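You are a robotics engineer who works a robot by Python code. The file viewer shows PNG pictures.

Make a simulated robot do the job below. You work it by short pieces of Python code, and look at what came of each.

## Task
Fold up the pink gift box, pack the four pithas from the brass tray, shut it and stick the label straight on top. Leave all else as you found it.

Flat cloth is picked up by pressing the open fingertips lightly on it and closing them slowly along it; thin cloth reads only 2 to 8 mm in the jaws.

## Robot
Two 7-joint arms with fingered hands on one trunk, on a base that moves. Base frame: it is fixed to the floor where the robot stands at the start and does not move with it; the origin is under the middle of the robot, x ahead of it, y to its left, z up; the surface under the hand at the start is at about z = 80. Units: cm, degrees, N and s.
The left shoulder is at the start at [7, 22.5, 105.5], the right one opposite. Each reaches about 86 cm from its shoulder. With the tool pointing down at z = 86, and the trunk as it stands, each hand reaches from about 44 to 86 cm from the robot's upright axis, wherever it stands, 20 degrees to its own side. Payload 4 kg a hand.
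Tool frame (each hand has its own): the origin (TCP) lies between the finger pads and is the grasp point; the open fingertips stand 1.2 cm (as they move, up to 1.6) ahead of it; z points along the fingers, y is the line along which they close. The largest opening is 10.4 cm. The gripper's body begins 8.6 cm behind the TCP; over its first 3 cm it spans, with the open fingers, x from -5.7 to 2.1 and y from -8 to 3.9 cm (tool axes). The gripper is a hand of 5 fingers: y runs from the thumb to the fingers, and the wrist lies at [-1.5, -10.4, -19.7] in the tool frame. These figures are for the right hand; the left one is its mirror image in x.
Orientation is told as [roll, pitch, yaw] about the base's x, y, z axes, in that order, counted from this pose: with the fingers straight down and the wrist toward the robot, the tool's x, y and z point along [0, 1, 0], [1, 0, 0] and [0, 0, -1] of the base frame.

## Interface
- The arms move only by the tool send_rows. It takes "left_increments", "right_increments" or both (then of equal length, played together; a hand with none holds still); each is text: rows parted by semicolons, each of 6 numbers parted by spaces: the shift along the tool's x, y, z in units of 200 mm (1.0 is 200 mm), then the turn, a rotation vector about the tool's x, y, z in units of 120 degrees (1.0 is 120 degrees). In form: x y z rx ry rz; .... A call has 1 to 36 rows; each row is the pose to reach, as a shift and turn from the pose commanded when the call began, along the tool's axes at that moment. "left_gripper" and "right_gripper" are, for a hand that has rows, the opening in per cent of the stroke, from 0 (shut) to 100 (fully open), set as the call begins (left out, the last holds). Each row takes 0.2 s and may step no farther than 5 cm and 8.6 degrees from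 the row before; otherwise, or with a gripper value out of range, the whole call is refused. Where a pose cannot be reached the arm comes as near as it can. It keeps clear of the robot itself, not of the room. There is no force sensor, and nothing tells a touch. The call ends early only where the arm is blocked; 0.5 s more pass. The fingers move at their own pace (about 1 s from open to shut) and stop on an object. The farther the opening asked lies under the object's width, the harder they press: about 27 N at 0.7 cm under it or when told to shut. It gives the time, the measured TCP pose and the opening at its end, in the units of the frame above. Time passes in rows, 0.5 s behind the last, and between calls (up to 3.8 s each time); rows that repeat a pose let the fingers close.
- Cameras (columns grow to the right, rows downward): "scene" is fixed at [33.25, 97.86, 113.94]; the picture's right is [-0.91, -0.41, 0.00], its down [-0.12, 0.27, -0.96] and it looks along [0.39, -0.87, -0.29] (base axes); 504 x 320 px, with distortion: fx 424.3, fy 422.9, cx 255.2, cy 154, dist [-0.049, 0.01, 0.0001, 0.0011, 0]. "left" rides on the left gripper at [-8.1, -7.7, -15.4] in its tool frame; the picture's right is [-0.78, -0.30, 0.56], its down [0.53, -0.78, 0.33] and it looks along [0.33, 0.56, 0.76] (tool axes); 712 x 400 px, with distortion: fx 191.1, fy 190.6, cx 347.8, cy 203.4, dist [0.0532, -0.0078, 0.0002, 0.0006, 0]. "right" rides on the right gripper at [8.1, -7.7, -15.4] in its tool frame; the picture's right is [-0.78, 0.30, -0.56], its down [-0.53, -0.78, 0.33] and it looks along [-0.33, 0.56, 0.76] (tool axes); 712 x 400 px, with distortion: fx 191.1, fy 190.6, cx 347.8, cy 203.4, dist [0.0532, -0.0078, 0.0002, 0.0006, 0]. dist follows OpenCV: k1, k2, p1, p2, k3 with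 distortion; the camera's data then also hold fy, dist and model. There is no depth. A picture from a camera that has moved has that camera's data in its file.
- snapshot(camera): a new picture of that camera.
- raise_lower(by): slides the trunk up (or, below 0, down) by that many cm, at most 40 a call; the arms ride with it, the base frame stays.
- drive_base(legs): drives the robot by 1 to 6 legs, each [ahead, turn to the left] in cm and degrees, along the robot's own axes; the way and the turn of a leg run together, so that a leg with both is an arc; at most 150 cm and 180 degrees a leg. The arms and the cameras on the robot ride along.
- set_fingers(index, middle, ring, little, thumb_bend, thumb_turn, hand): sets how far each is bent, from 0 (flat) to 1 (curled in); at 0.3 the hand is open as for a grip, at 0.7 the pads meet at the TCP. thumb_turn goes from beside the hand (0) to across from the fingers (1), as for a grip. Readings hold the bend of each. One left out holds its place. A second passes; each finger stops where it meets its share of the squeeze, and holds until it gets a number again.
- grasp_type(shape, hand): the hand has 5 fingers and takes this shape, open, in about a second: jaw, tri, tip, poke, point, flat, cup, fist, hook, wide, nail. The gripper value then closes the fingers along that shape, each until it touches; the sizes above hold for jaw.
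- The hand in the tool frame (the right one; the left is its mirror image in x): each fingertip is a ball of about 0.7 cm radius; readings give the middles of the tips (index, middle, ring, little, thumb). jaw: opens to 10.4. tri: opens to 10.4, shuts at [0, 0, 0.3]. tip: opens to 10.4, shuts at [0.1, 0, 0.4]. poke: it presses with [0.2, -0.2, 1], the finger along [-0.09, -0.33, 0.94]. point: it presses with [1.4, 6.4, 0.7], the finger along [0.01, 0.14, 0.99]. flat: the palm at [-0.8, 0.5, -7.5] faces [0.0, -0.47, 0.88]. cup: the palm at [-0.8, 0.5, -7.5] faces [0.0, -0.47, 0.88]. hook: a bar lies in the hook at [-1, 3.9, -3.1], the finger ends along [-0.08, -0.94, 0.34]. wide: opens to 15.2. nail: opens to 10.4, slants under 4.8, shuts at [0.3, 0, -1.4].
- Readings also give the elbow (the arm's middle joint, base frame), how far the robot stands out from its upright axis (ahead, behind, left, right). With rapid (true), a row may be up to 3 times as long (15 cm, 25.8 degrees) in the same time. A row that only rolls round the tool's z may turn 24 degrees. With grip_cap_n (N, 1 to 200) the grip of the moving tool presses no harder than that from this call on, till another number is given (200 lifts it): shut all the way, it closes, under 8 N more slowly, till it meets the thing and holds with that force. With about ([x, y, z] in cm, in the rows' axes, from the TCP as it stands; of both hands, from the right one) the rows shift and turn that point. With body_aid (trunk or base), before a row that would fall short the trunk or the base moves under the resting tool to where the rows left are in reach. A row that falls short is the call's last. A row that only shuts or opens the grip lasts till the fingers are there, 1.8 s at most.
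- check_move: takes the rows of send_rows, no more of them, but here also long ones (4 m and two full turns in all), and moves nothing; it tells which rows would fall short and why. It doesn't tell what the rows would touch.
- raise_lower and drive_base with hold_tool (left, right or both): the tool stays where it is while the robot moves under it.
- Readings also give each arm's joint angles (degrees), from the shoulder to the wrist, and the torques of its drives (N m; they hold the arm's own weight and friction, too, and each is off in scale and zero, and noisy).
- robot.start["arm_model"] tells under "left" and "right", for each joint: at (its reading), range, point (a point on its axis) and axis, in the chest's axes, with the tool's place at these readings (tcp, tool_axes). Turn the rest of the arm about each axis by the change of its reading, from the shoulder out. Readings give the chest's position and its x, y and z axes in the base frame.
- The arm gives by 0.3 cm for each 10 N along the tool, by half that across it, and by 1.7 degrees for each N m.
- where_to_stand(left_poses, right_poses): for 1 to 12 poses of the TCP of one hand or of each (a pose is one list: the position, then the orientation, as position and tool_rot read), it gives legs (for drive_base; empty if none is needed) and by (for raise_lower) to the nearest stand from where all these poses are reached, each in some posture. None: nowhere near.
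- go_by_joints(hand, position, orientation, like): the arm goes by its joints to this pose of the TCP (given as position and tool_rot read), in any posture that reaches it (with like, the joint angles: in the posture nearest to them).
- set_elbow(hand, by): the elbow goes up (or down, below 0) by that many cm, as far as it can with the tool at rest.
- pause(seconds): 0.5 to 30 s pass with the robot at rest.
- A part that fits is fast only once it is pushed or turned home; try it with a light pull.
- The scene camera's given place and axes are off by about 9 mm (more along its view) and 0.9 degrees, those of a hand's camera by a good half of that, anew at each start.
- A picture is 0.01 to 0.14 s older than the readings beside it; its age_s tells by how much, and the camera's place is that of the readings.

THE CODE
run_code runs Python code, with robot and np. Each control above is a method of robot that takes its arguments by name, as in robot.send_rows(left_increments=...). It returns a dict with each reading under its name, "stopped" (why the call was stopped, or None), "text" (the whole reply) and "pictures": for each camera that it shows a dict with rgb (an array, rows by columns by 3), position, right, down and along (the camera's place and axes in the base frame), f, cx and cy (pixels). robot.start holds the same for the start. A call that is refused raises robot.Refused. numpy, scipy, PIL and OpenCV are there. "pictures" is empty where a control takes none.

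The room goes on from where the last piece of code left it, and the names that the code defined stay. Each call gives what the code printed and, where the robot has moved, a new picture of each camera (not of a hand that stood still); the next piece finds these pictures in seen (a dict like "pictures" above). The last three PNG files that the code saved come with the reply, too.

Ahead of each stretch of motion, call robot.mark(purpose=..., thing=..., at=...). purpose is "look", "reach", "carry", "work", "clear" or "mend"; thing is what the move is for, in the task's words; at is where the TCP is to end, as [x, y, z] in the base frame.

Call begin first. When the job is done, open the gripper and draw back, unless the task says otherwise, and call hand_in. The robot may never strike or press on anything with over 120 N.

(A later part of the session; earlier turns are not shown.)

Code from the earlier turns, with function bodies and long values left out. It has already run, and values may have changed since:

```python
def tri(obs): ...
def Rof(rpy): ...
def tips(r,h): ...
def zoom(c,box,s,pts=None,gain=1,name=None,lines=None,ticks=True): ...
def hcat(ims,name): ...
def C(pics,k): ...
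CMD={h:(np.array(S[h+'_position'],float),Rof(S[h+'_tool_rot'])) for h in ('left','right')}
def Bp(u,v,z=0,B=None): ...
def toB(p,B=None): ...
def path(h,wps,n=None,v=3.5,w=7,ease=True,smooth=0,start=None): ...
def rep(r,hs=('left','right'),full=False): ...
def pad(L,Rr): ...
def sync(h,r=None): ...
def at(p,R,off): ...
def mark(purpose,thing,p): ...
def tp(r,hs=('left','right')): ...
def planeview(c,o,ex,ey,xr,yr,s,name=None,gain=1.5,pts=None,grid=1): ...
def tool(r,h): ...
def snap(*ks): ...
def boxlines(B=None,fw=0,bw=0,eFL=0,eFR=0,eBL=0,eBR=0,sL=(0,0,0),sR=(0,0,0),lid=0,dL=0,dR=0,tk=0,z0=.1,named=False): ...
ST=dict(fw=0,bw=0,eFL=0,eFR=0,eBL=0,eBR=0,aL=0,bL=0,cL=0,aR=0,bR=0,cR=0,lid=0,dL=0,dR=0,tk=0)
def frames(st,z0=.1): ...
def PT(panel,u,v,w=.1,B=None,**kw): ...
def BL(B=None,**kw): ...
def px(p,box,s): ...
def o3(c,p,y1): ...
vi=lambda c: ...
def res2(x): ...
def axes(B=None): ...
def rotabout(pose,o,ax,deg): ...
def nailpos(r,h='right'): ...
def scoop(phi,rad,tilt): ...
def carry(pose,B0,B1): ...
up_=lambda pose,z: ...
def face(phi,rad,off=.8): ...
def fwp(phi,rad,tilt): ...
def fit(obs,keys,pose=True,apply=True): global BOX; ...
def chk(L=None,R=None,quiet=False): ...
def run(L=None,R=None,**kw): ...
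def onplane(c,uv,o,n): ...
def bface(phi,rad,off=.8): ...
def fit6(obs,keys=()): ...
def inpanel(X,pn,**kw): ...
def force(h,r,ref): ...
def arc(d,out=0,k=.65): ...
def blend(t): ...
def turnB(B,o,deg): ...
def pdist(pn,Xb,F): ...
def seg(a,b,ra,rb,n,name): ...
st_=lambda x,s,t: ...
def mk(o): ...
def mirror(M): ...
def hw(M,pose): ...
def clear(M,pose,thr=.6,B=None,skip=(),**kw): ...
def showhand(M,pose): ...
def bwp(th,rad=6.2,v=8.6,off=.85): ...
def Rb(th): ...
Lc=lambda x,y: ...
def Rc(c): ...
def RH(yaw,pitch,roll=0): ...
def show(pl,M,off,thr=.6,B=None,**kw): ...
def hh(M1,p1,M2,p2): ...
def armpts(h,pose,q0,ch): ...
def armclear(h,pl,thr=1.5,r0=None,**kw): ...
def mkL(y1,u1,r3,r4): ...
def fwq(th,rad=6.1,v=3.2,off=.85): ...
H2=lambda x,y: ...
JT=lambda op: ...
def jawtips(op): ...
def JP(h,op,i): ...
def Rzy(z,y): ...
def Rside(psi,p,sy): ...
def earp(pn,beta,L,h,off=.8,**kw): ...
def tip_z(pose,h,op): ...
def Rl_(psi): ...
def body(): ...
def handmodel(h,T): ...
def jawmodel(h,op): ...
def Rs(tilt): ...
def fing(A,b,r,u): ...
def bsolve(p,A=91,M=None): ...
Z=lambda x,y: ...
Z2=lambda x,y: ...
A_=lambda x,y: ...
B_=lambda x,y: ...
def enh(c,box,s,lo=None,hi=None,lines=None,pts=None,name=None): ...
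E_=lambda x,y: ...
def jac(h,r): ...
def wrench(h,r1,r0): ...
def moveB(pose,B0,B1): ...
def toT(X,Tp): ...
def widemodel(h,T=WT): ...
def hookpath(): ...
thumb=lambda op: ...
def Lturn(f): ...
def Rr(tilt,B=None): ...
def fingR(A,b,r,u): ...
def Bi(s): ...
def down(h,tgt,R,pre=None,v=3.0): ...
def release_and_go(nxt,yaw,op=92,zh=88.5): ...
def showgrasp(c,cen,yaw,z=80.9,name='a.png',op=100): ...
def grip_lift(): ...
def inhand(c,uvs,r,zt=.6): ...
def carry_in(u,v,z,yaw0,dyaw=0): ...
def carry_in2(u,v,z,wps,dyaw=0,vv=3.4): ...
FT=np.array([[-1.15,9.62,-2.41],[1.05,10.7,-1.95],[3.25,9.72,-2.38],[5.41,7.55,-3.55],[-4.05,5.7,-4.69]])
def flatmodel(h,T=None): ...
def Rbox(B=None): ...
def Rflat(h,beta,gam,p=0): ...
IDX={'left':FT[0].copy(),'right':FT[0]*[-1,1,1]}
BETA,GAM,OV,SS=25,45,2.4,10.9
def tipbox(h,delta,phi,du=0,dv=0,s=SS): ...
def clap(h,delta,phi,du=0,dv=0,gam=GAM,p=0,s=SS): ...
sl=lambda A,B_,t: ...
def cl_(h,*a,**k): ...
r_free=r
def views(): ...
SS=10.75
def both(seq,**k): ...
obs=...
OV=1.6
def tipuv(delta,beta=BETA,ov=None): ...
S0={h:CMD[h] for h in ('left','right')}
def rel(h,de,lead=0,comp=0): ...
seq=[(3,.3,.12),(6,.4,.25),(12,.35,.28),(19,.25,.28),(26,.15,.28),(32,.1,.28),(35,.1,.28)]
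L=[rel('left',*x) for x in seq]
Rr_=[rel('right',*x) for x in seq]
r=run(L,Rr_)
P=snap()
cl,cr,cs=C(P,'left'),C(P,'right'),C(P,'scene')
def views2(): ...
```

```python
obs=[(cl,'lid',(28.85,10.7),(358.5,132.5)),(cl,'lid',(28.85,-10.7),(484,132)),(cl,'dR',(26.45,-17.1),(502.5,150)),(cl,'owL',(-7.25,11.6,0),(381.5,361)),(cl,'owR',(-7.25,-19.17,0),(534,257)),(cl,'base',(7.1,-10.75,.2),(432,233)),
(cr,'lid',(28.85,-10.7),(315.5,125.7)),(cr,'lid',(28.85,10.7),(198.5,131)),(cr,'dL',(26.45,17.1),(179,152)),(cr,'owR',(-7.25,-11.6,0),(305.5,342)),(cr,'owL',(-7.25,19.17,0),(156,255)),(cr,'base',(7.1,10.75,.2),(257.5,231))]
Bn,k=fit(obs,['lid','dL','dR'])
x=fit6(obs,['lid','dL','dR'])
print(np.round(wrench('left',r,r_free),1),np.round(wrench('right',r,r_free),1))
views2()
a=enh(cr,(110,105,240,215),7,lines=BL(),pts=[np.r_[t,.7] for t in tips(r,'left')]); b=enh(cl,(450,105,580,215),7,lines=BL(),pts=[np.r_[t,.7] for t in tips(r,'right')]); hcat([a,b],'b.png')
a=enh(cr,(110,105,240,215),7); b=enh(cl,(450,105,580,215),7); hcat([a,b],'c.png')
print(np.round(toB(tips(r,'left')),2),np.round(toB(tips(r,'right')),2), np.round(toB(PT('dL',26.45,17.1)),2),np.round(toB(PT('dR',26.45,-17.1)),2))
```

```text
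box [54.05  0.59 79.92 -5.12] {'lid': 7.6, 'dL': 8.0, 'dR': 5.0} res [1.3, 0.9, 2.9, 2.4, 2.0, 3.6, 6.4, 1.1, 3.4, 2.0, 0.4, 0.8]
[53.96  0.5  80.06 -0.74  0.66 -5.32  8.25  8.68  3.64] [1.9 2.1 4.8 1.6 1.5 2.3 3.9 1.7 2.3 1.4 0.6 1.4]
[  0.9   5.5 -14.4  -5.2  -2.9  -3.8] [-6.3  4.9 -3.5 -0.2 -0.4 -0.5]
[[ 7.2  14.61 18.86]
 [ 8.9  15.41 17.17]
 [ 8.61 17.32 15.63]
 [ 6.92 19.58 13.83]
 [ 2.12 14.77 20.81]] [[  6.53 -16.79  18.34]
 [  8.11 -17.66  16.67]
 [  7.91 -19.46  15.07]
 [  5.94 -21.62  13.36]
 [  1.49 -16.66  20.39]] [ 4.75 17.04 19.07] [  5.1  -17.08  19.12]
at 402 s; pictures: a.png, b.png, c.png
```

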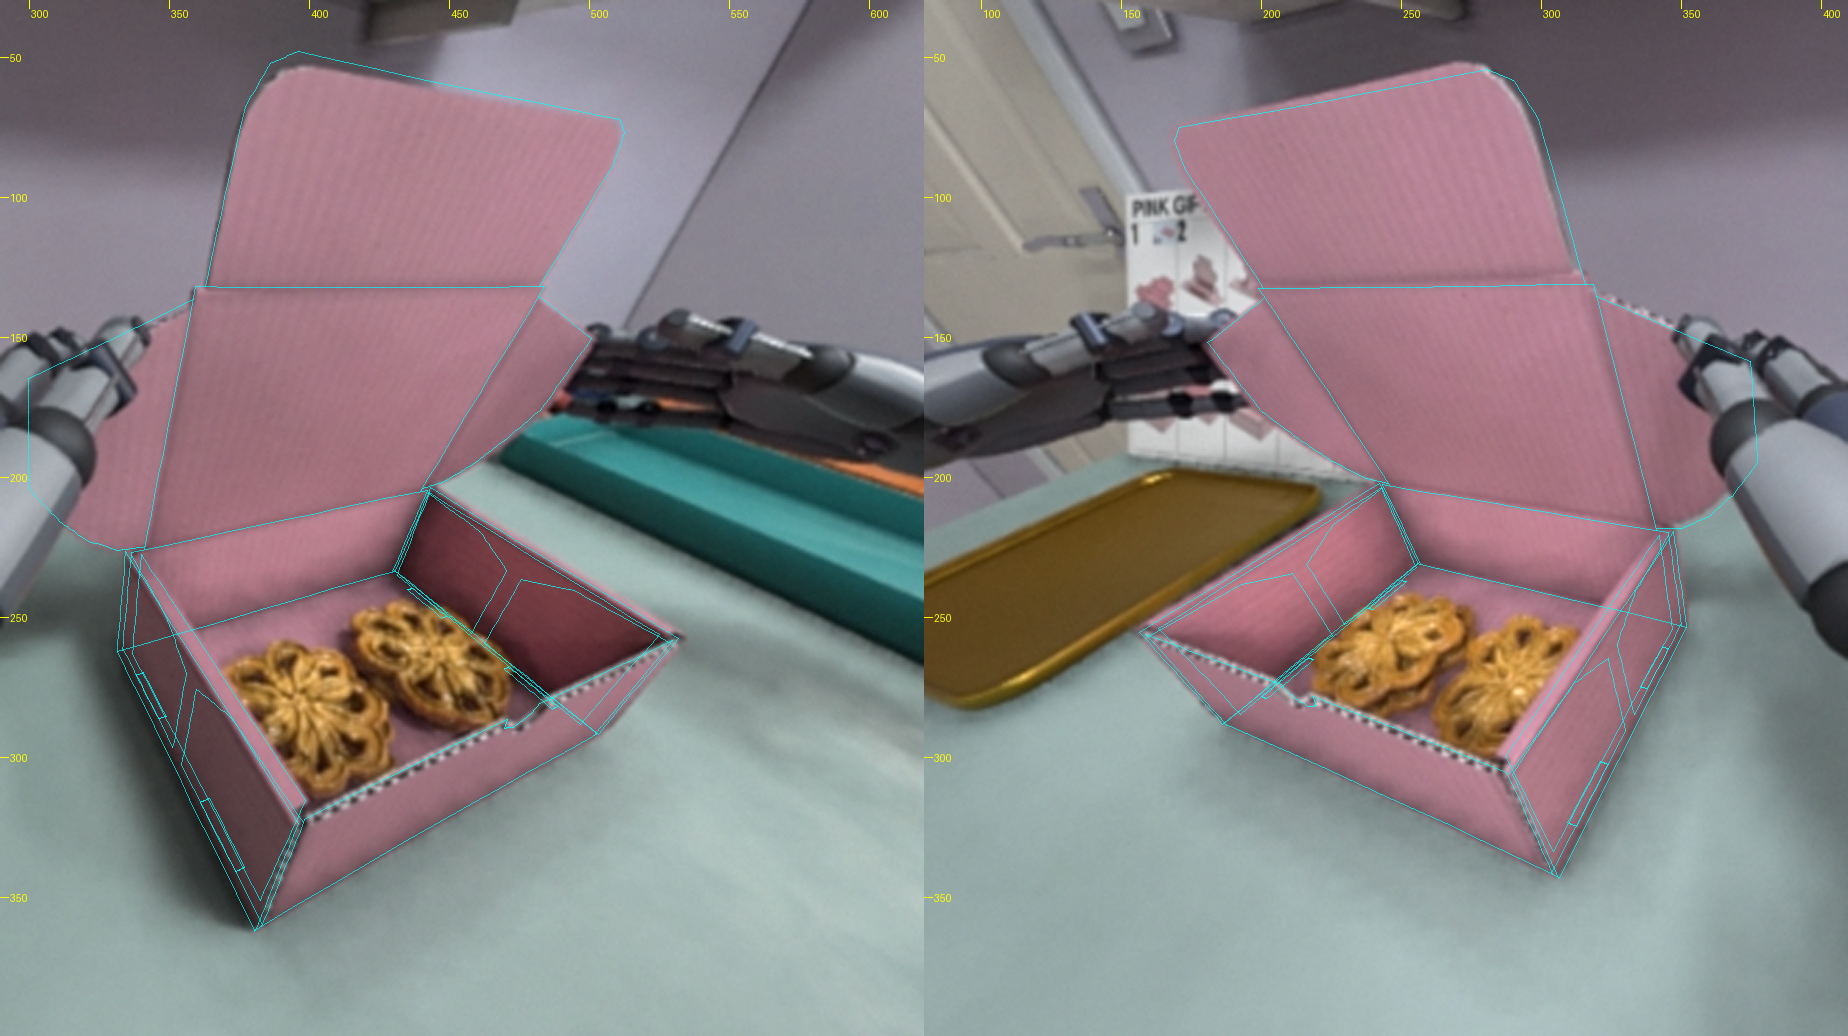

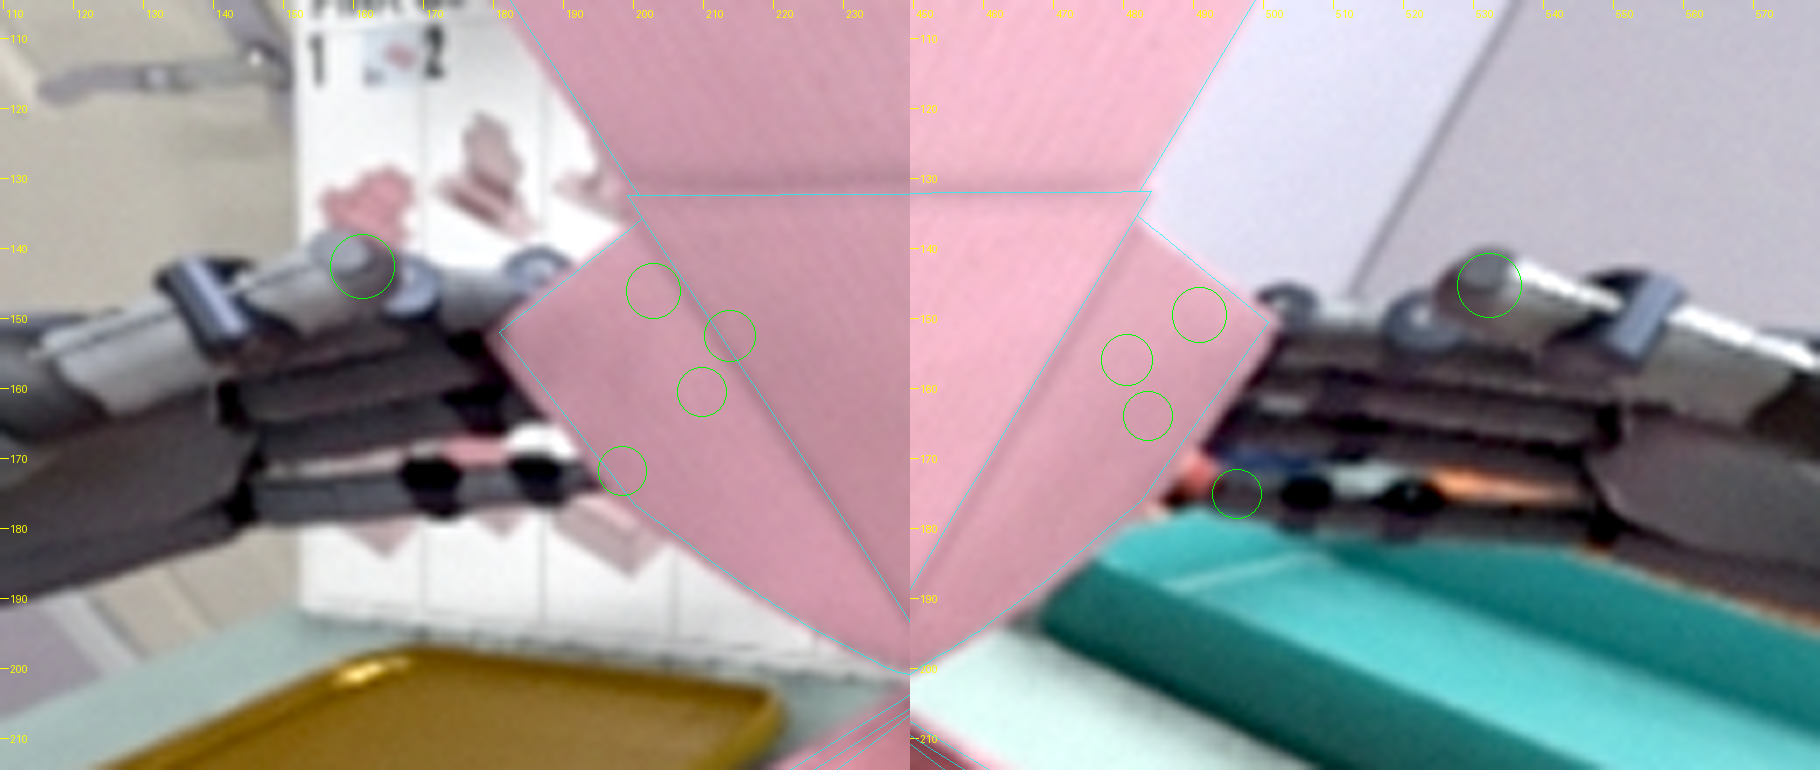

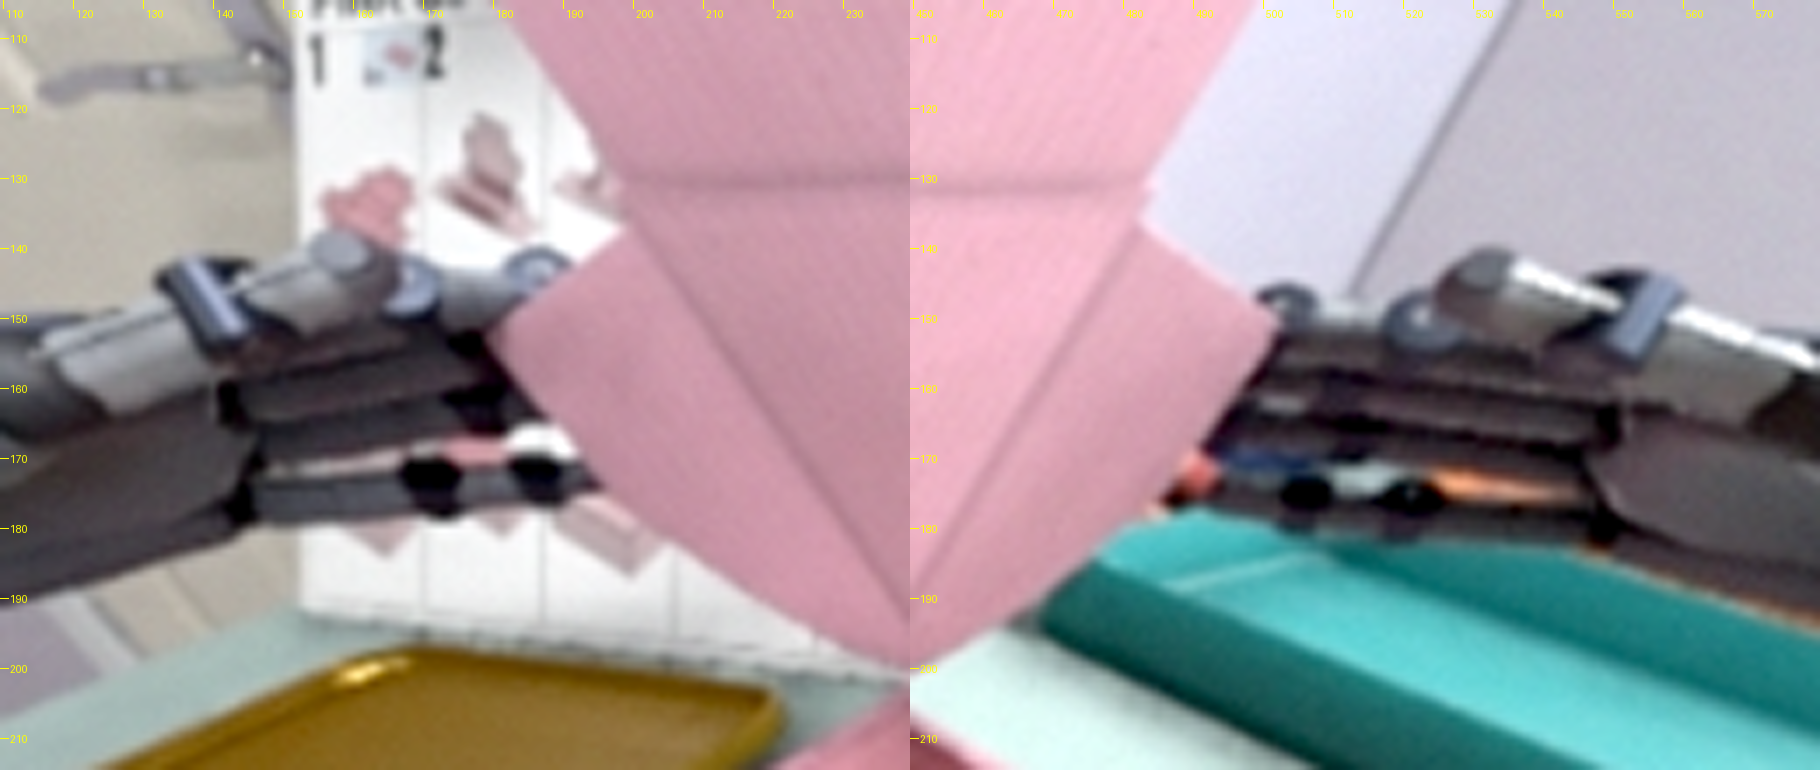

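```python
def fl(h):
    p=np.array(r[h+'_position']);R=Rof(r[h+'_tool_rot']);T=np.array(r[h+'_fingertips']);sg=1 if h=='left' else -1
    return [[p+R@T[i],p+R@np.array([sg*x,2,-6.6])] for i,x in enumerate((-.9,1,2.8,4.5))]
a=enh(cr,(130,115,220,195),10,lines=fl('left')+[[PT('dL',26.45,17.1),PT('dL',21,17.1)]]); b=enh(cl,(470,115,560,195),10,lines=fl('right')+[[PT('dR',26.45,-17.1),PT('dR',21,-17.1)]]); hcat([a,b],'a.png')
a=enh(cl,(270,120,380,240),7); b=enh(cr,(305,115,415,235),7); hcat([a,b],'b.png')
enh(cs,(255,45,400,200),7,name='c.png',lines=BL())
print(toB(cr['position']),toB(cl['position']))
for h in ('left','right'): print(np.round(toB(np.array(fl(h)[0])),2))
```

```text
[-14.29 -23.    25.72] [-13.05  21.23  25.37]
[[ 7.2  14.61 18.86]
 [-0.57 18.48 18.38]]
[[  6.53 -16.79  18.34]
 [ -1.47 -20.29  18.06]]
at 402 s; pictures: a.png, b.png, c.png
```

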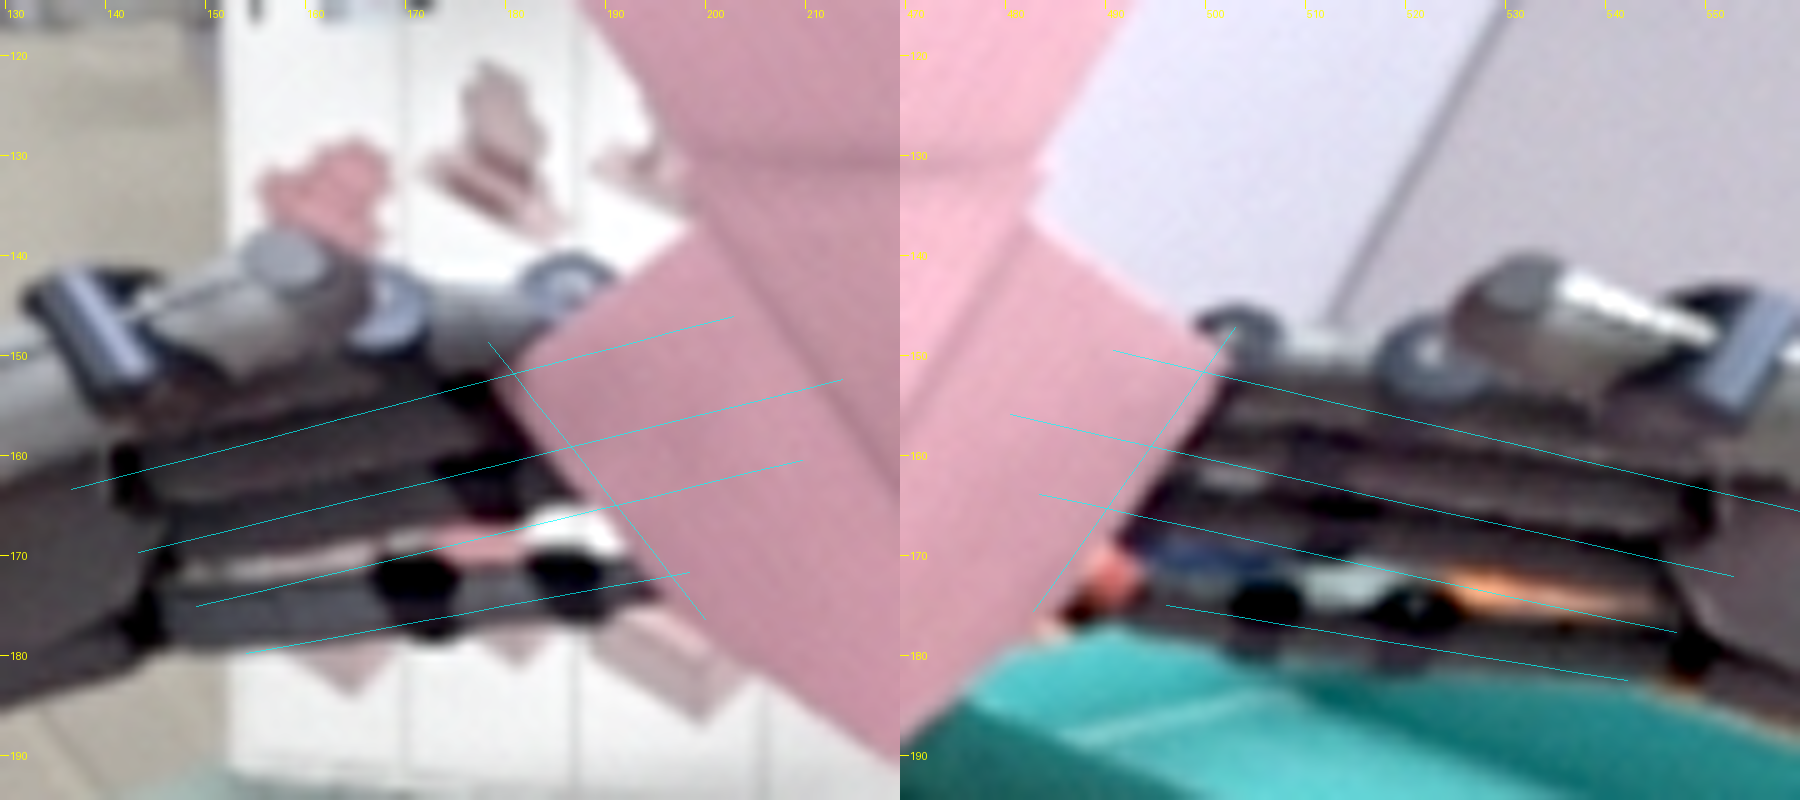

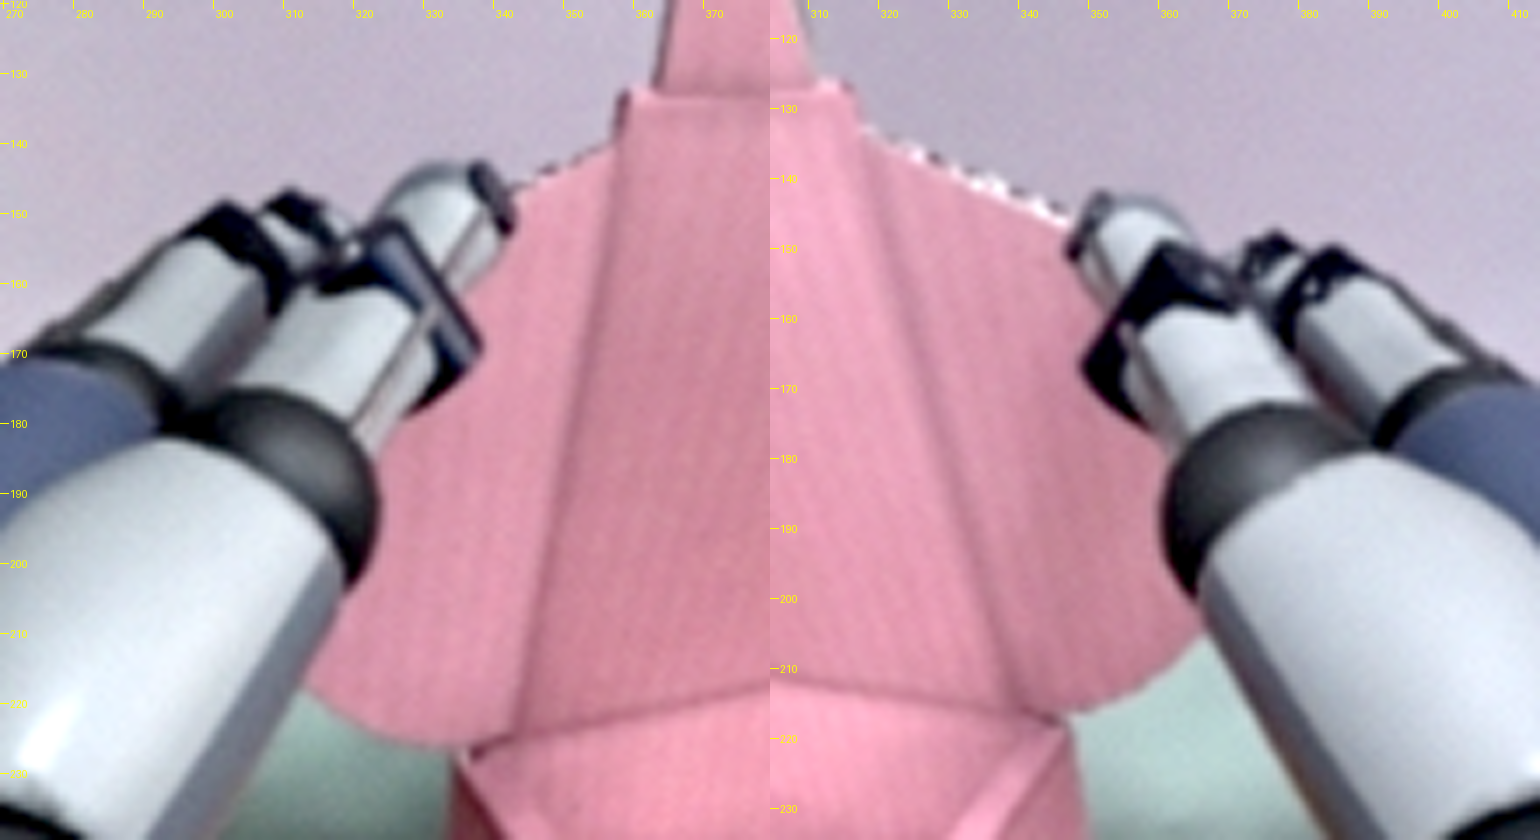

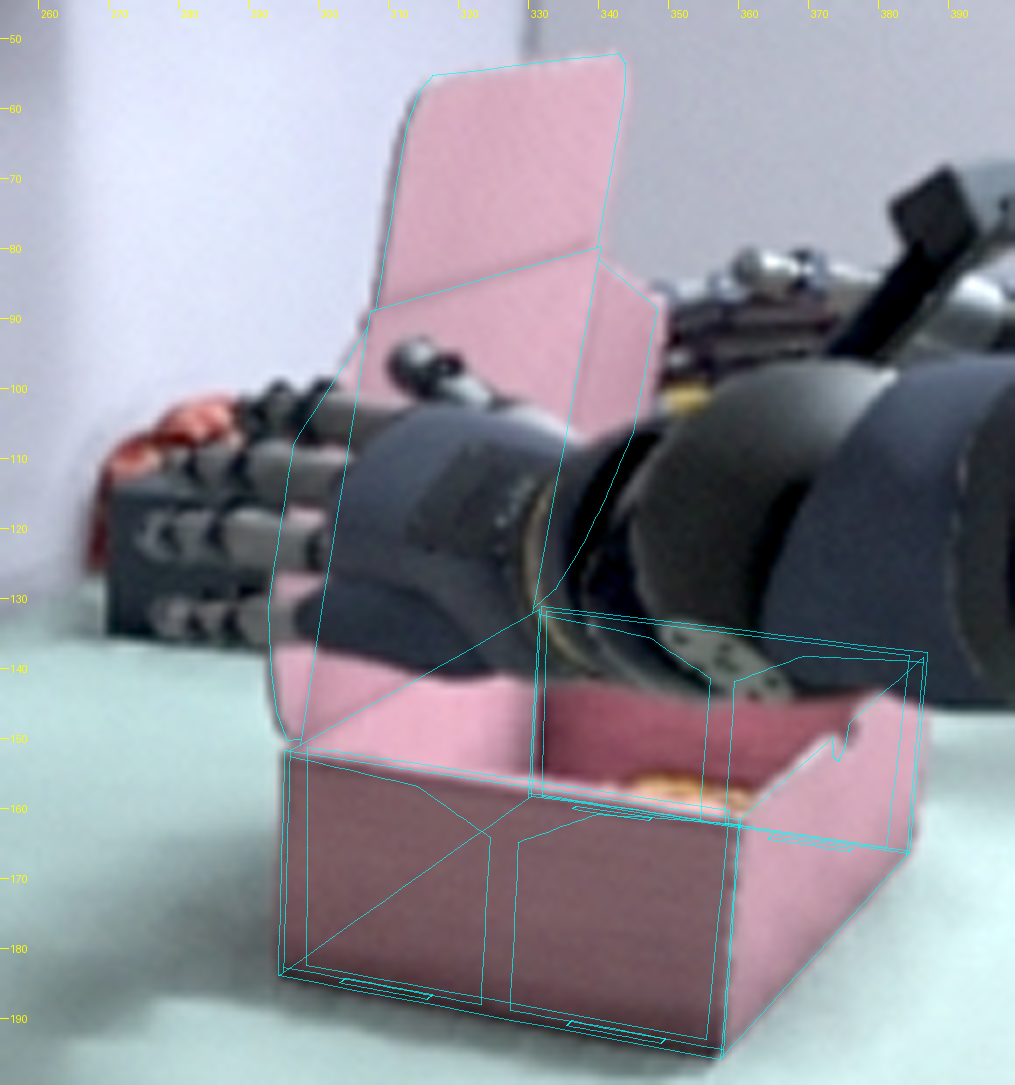

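```python
def intool(h,X): return np.round(Rof(r[h+'_tool_rot']).T@(np.array(X)-np.array(r[h+'_position'])),2)
for nm,a,b in [('idx DIP',(186,145),(294.3,102)),('idx PIP',(168,148),(301,102.3)),('lit DIP',(185.5,173),(282,133)),('lit PIP',(171,174),(289,133.5)),('mid PIP',(177,154),(289,111))]:
    X,e=tri([(cr,a),(cs,b)]); print(nm,intool('left',X),np.round(toB(X),2),np.round(e,1).tolist())
for nm,a,b in [('idx DIP',(311,150),(186,145)),('idx PIP',(301,155),(168,148))]:
    X,e=tri([(cl,a),(cr,b)]); print('L',nm,intool('left',X),np.round(toB(X),2),np.round(e,1).tolist())
for nm,a,b in [('idx DIP',(376.5,152),(503,150)),('idx PIP',(385,156),(522.5,153))]:
    X,e=tri([(cr,a),(cl,b)]); print('R',nm,intool('right',X),np.round(toB(X),2),np.round(e,1).tolist())
X,e=tri([(cl,(502.5,150)),(cs,(350,87.5))]);print('corner R',np.round(toB(X),2),e)
```

```text
idx DIP [-1.12  8.4  -4.45] [ 5.7  16.21 19.48] [[-0.0, -0.2], [0.0, 0.2]]
idx PIP [-1.15  6.49 -5.78] [ 3.68 17.36 19.64] [[-0.2, -0.9], [0.2, 0.7]]
lit DIP [ 6.03  6.12 -5.12] [ 5.73 21.42 14.04] [[0.0, -0.5], [0.2, 0.4]]
lit PIP [ 5.68  4.48 -6.32] [ 3.89 22.25 14.44] [[-0.0, 0.1], [-0.0, -0.1]]
mid PIP [ 1.76  7.28 -6.1 ] [ 5.29 19.38 18.07] [[-0.1, -0.8], [0.2, 0.7]]
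L idx DIP [-1.61  8.26 -4.19] [ 5.46 15.71 19.62] [[0.1, 1.0], [-0.2, -0.6]]
L idx PIP [-1.33  6.45 -5.68] [ 3.6  17.17 19.7 ] [[0.2, 1.9], [-0.3, -1.1]]
R idx DIP [ 1.68  8.58 -3.58] [  5.1  -17.28  18.98] [[-0.2, 3.1], [0.4, -2.0]]
R idx PIP [ 1.48  6.64 -5.17] [  3.02 -18.69  19.16] [[-0.5, 4.9], [0.5, -2.9]]
corner R [  4.27 -15.55  19.01] [array([ 0.1, -0.3]), array([0. , 0.2])]
at 402 s; pictures: none, as the robot has not moved
```

```python
def flatmodel(h,T=None):
    T=FT if T is None else np.array(T,float)*([1,1,1] if h=='left' else [-1,1,1])
    o=list(body())
    for nm,t,x,k in zip(('idx','mid','ring','lit'),T[:4],(-0.9,1.0,2.8,4.5),(1,1.12,1.02,.85)):
        m=np.array([x,2.4,-7.3]);d=t+k*np.array([0,-1.38,-1.65]);pp=t+k*np.array([0,-3.2,-3.15])
        o+=seg(t,d,.7,.76,5,nm)+seg(d,pp,.76,.82,5,nm+'1')+seg(pp,m,.85,1.,6,nm+'2')
    o+=seg(T[4],(-3.3,1.0,-7.0),.75,1.05,7,'th')+seg((-3.3,1.0,-7.0),(-1.2,-3,-8.8),1.3,1.6,4,'th2')
    M=mk(o); return M if h=='left' else mirror(M)
FL_,FR_=flatmodel('left'),flatmodel('right')
BETA=19
XC=np.array([0,-1.38,-1.65])+.28*np.array([0,-1.82,-1.5])   # crossing point relative to the tip, tool axes (left)
Rl_=Rbox().T@Rflat('left',BETA,GAM); dX=Rl_@XC; dmid=Rl_@np.array([0,1.82,1.5]); print(dX,np.degrees(np.arctan2(-dmid[1],dmid[0])))
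bl=np.arctan2(-dmid[1],dmid[0])
def tipuv(delta):
    d=np.radians(delta);out=np.array([-np.sin(bl),np.cos(bl)])
    e=lambda d:np.array([6.55*np.sin(d),10.55+6.55*np.cos(d)])+out*.85+np.array([dX[0],-dX[1]])
    g=lambda d:(e(d)-[0,10.55])@[-np.cos(d),np.sin(d)]-.8
    from scipy.optimize import brentq
    dt=brentq(g,.3,1.5)
    if d<=dt: return e(d)
    hh_=(e(dt)-[0,10.55])@[np.sin(dt),np.cos(dt)]-.7*(d-dt)
    return np.array([0,10.55])+hh_*np.array([np.sin(d),np.cos(d)])+.8*np.array([-np.cos(d),np.sin(d)])
SS=9.6
def clap(h,delta,phi,du=0,dv=0,dz=0): 
    return at(tipbox(h,delta,phi,du,dv,SS)+[0,0,dz],Rflat(h,BETA,GAM),IDX[h])
for de,ph in [(0,-2.5),(20,0),(45,0),(60,0),(80,2),(96,3),(96,20),(96,40),(96,50),(96,57)]:
    a,b=clap('left',de,ph),clap('right',de,ph)
    print(de,ph,np.round(toB(tipbox('left',de,ph,s=SS)),2),clear(FL_,a,.7,lid=ph,dL=de,dR=de),hh(FL_,a,FR_,b)[0])
```

```text
[-2.29  1.48  0.65] 26.923785743614378
0 -2.5 [10.34 16.38 17.06] {'idx-dL-': 0.2, 'idx1-dL-': 0.0} 30.5
20 0 [ 7.68 15.98 17.19] {'idx-dL-': 0.3, 'idx1-dL-': 0.0} 29.7
45 0 [ 5.29 14.46 17.19] {'idx-dL-': 0.2, 'idx1-dL-': 0.0} 26.7
60 0 [ 4.29 13.18 17.19] {'idx-dL-': 0.0, 'idx1-dL-': 0.1} 24.1
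80 2 [ 3.48 11.97 17.06] {'idx-dL-': 0.0} 21.7
96 3 [ 3.25 10.99 16.99] {'idx-dL-': -0.0} 19.7
96 20 [ 0.68 10.99 15.41] {'idx-dL-': -0.0} 19.7
96 40 [-1.6  10.99 12.69] {'idx-dL-': -0.0} 19.7
96 50 [-2.35 10.99 11.08] {'idx-dL-': -0.0} 19.7
96 57 [-2.71 10.99  9.88] {'idx-dL-': -0.0, 'mid-owL-': 0.1, 'mid-topL-': 0.1, 'mid-iwL+': 0.7} 19.7
at 402 s; pictures: none, as the robot has not moved
```

```python
COR={'left':np.array([.2,.0,-.2]),'right':np.array([0.03,.18,.03])}
def tp(h,u,v,z,R=None):
    R=Rflat(h,BETA,GAM) if R is None else R
    p,_=at(Bp(u,v,z),R,IDX[h]); return (p+COR[h],R)
L=path('left',[tp('left',7.6,16.3,18.9,CMD['left'][1]),tp('left',9.8,17.6,18.3),tp('left',11.4,17.0,17.06)],n=8,smooth=.3)
Rr_=path('right',[tp('right',7.0,-17.7,18.2,CMD['right'][1]),tp('right',9.5,-18,17.7),tp('right',11.4,-17.0,17.06)],n=8,smooth=.3)
mark('mend','pink gift box',L[-1][0])
r=run(L,Rr_); r_free=r
ST.update(lid=-2.5,dL=0,dR=0)
P=snap(); cl,cr,cs=C(P,'left'),C(P,'right'),C(P,'scene')
views2()
```

```text
t 403.9 chest [-2.2, 0.03, 114.47]
left pos [58.55 15.94 91.72] err [-0.29  0.02  0.48] rot err [-0.06 -0.27  0.22] open 9.61 flat elbow [21.76, 50.3, 108.02]
   q [67.9, 60.5, -88.2, 99.1, 121.5, -2.1, 1.8] tq [11.7, 2.0, 7.12, 2.6, -0.25, 0.42, 0.03]
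   bend [0.0, 0.0, 0.01, 0.02, 0.32, 0.0] tips [[-1.14, 9.63, -2.36], [1.02, 10.63, -1.87], [3.23, 9.67, -2.44], [5.46, 7.41, -3.41], [-4.23, 5.74, -4.74]]
   tips in box [[11.3, 17.01, 17.35], [12.86, 18.13, 15.86], [12.33, 20.0, 14.32], [10.47, 22.13, 12.58], [6.33, 16.58, 19.68]]
right pos [ 55.81 -15.34  91.4 ] err [-0.06 -0.21 -0.07] rot err [ 0.05  0.02 -0.17] open 9.64 flat elbow [13.02, -30.72, 83.58]
   q [11.5, 14.4, 2.0, 112.1, 48.3, -56.9, 20.4] tq [9.72, 3.11, 1.63, 5.85, 0.47, 1.64, -0.31]
   bend [0.01, 0.0, 0.0, 0.02, 0.71, 0.0] tips [[1.13, 9.56, -2.55], [-1.05, 10.62, -1.86], [-3.29, 9.84, -2.3], [-5.36, 7.35, -3.29], [4.08, 5.68, -4.66]]
   tips in box [[11.28, -17.18, 17.07], [12.95, -18.16, 15.46], [12.61, -19.96, 13.88], [10.5, -21.99, 12.2], [6.43, -16.64, 19.17]]
at 404 s; pictures: scene, right, left, a.png
```

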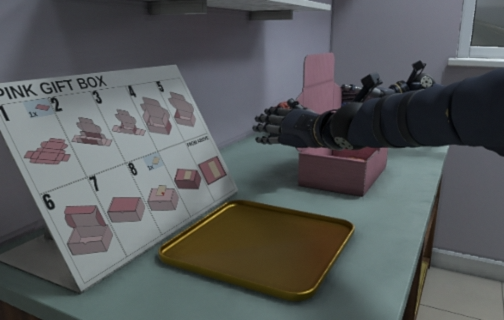

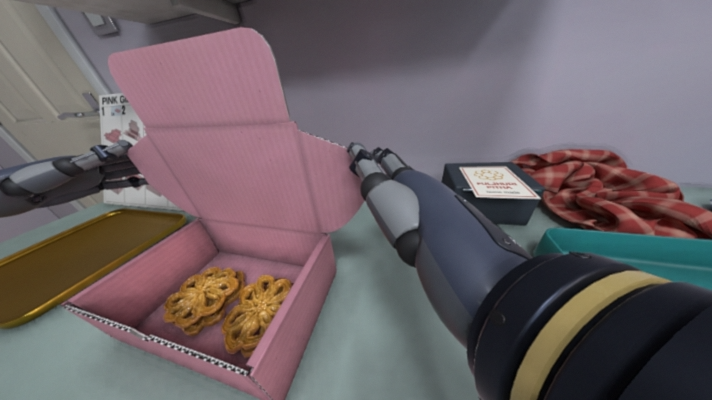

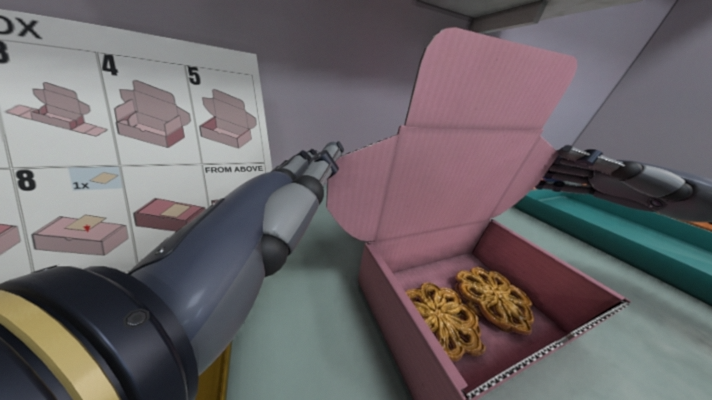

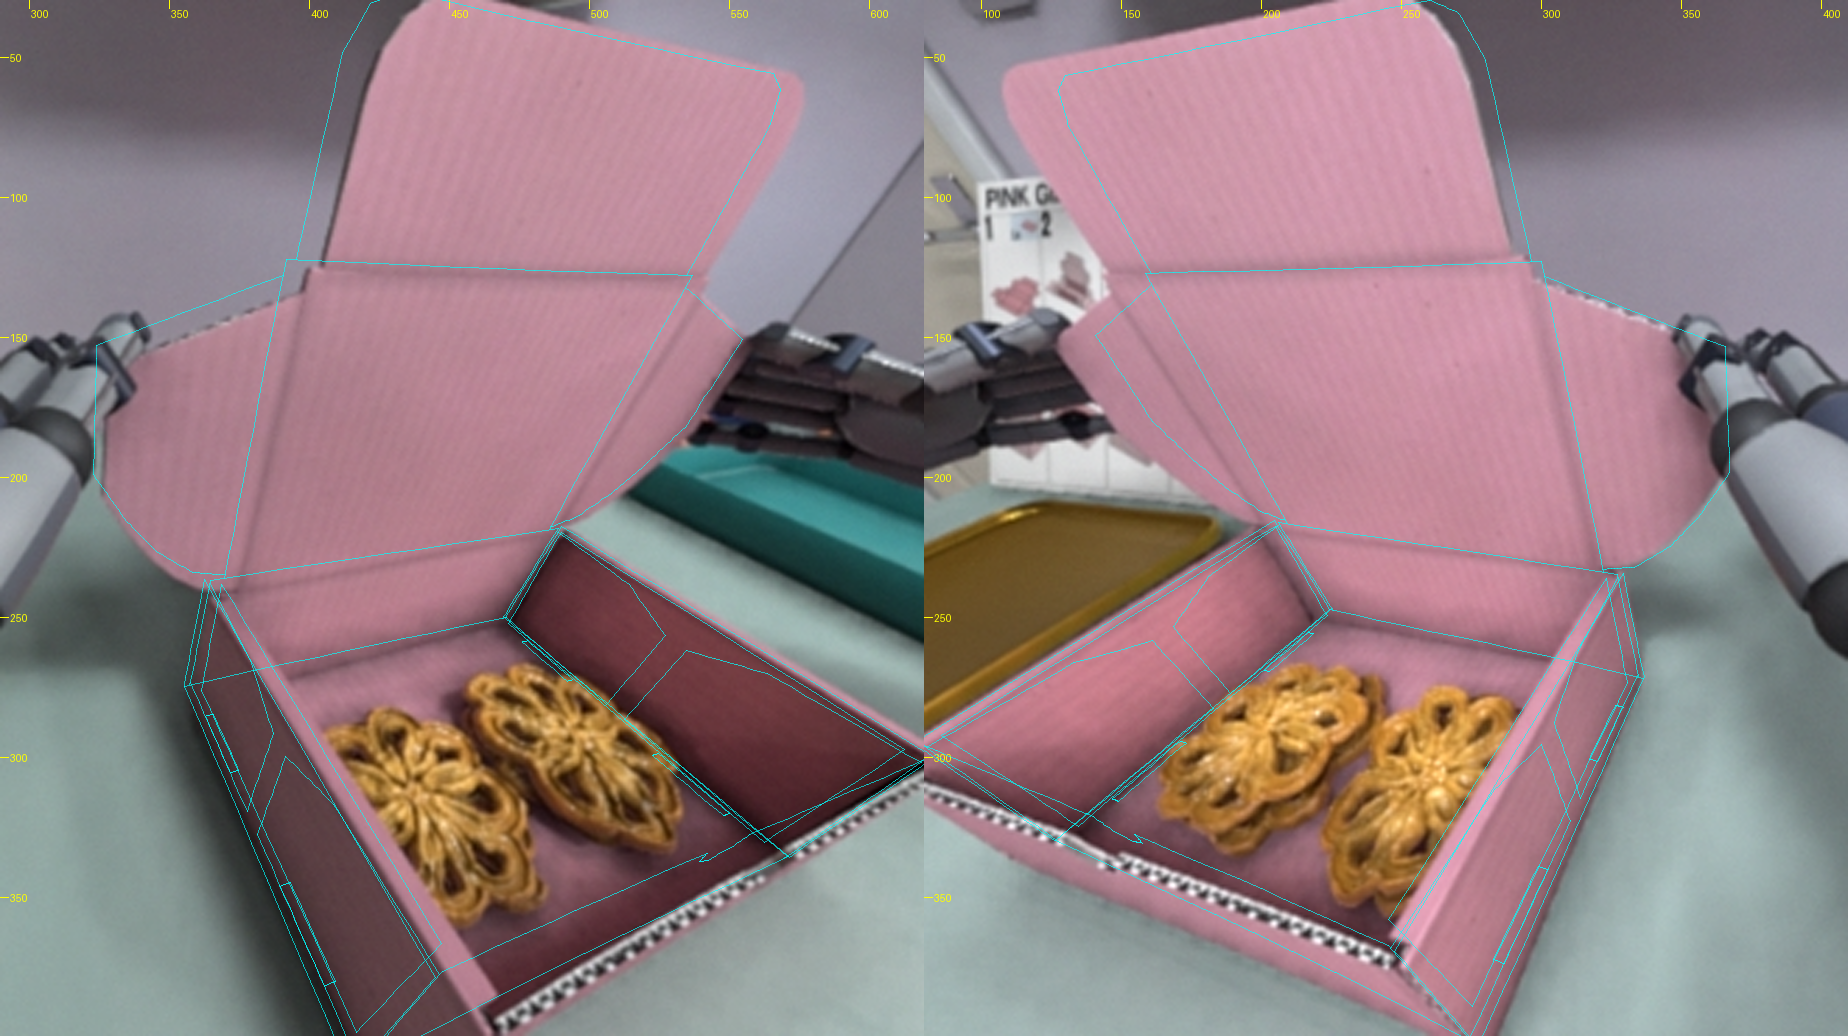

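```python
hcat([enh(cl,(380,105,580,240),4.5),enh(cr,(110,105,310,240),4.5)],'b.png')
obs=[(cl,'lid',(28.85,10.7),(400,124.5)),(cl,'lid',(28.85,-10.7),(542.5,129)),(cl,'dR',(26.45,-17.1),(557,150.5)),(cl,'fw',(-14.72,11.28),(466,396)),(cl,'owR',(-7.25,-19.17,0),(629.5,301)),(cl,'base',(7.1,-10.75,.2),(472,250.5)),(cl,'dL',(21,17.1),(326,203)),
(cr,'lid',(28.85,-10.7),(295,120.5)),(cr,'lid',(28.85,10.7),(143,125)),(cr,'dL',(26.45,17.1),(127,152)),(cr,'owR',(-7.25,-19.17,0),(249,376)),(cr,'owL',(-7.25,19.17,0),(61,304)),(cr,'base',(7.1,10.75,.2),(219,250)),(cr,'dR',(21,-17.1),(365,198))]
Bn,k=fit(obs,['lid','dL','dR'])
views2()
print(np.round(toB(tips(r,'left')),2),np.round(toB(tips(r,'right')),2), np.round(toB(PT('dL',26.45,17.1)),2),np.round(toB(PT('dR',26.45,-17.1)),2))
for h,M in (('left',FL_),('right',FR_)): print(clear(M,(np.array(r[h+'_position']),Rof(r[h+'_tool_rot'])),2))
```

```text
box [53.34  0.54 79.92 -3.1 ] {'lid': -0.8, 'dL': -3.6, 'dR': -2.7} res [2.6, 1.2, 3.8, 1.2, 0.5, 3.9, 2.5, 3.4, 4.1, 4.4, 1.0, 1.4, 3.3, 1.1]
[[12.6  16.69 17.35]
 [14.2  17.75 15.86]
 [13.73 19.64 14.32]
 [11.96 21.83 12.58]
 [ 7.62 16.43 19.68]] [[ 11.38 -17.48  17.07]
 [ 13.01 -18.52  15.46]
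 [ 12.61 -20.3   13.88]
 [ 10.42 -22.26  12.2 ]
 [  6.55 -16.77  19.17]] [ 7.77 17.09 19.29] [  7.67 -17.09  19.3 ]
{'idx1-dL-': 1.4, 'th-dL+': -0.7, 'idx2-dL-': 1.3}
{'idx-dR-': 1.6, 'idx1-dR-': 1.3, 'th-dR+': 0.3, 'idx2-dR+': 1.4}
at 404 s; pictures: b.png, a.png
```

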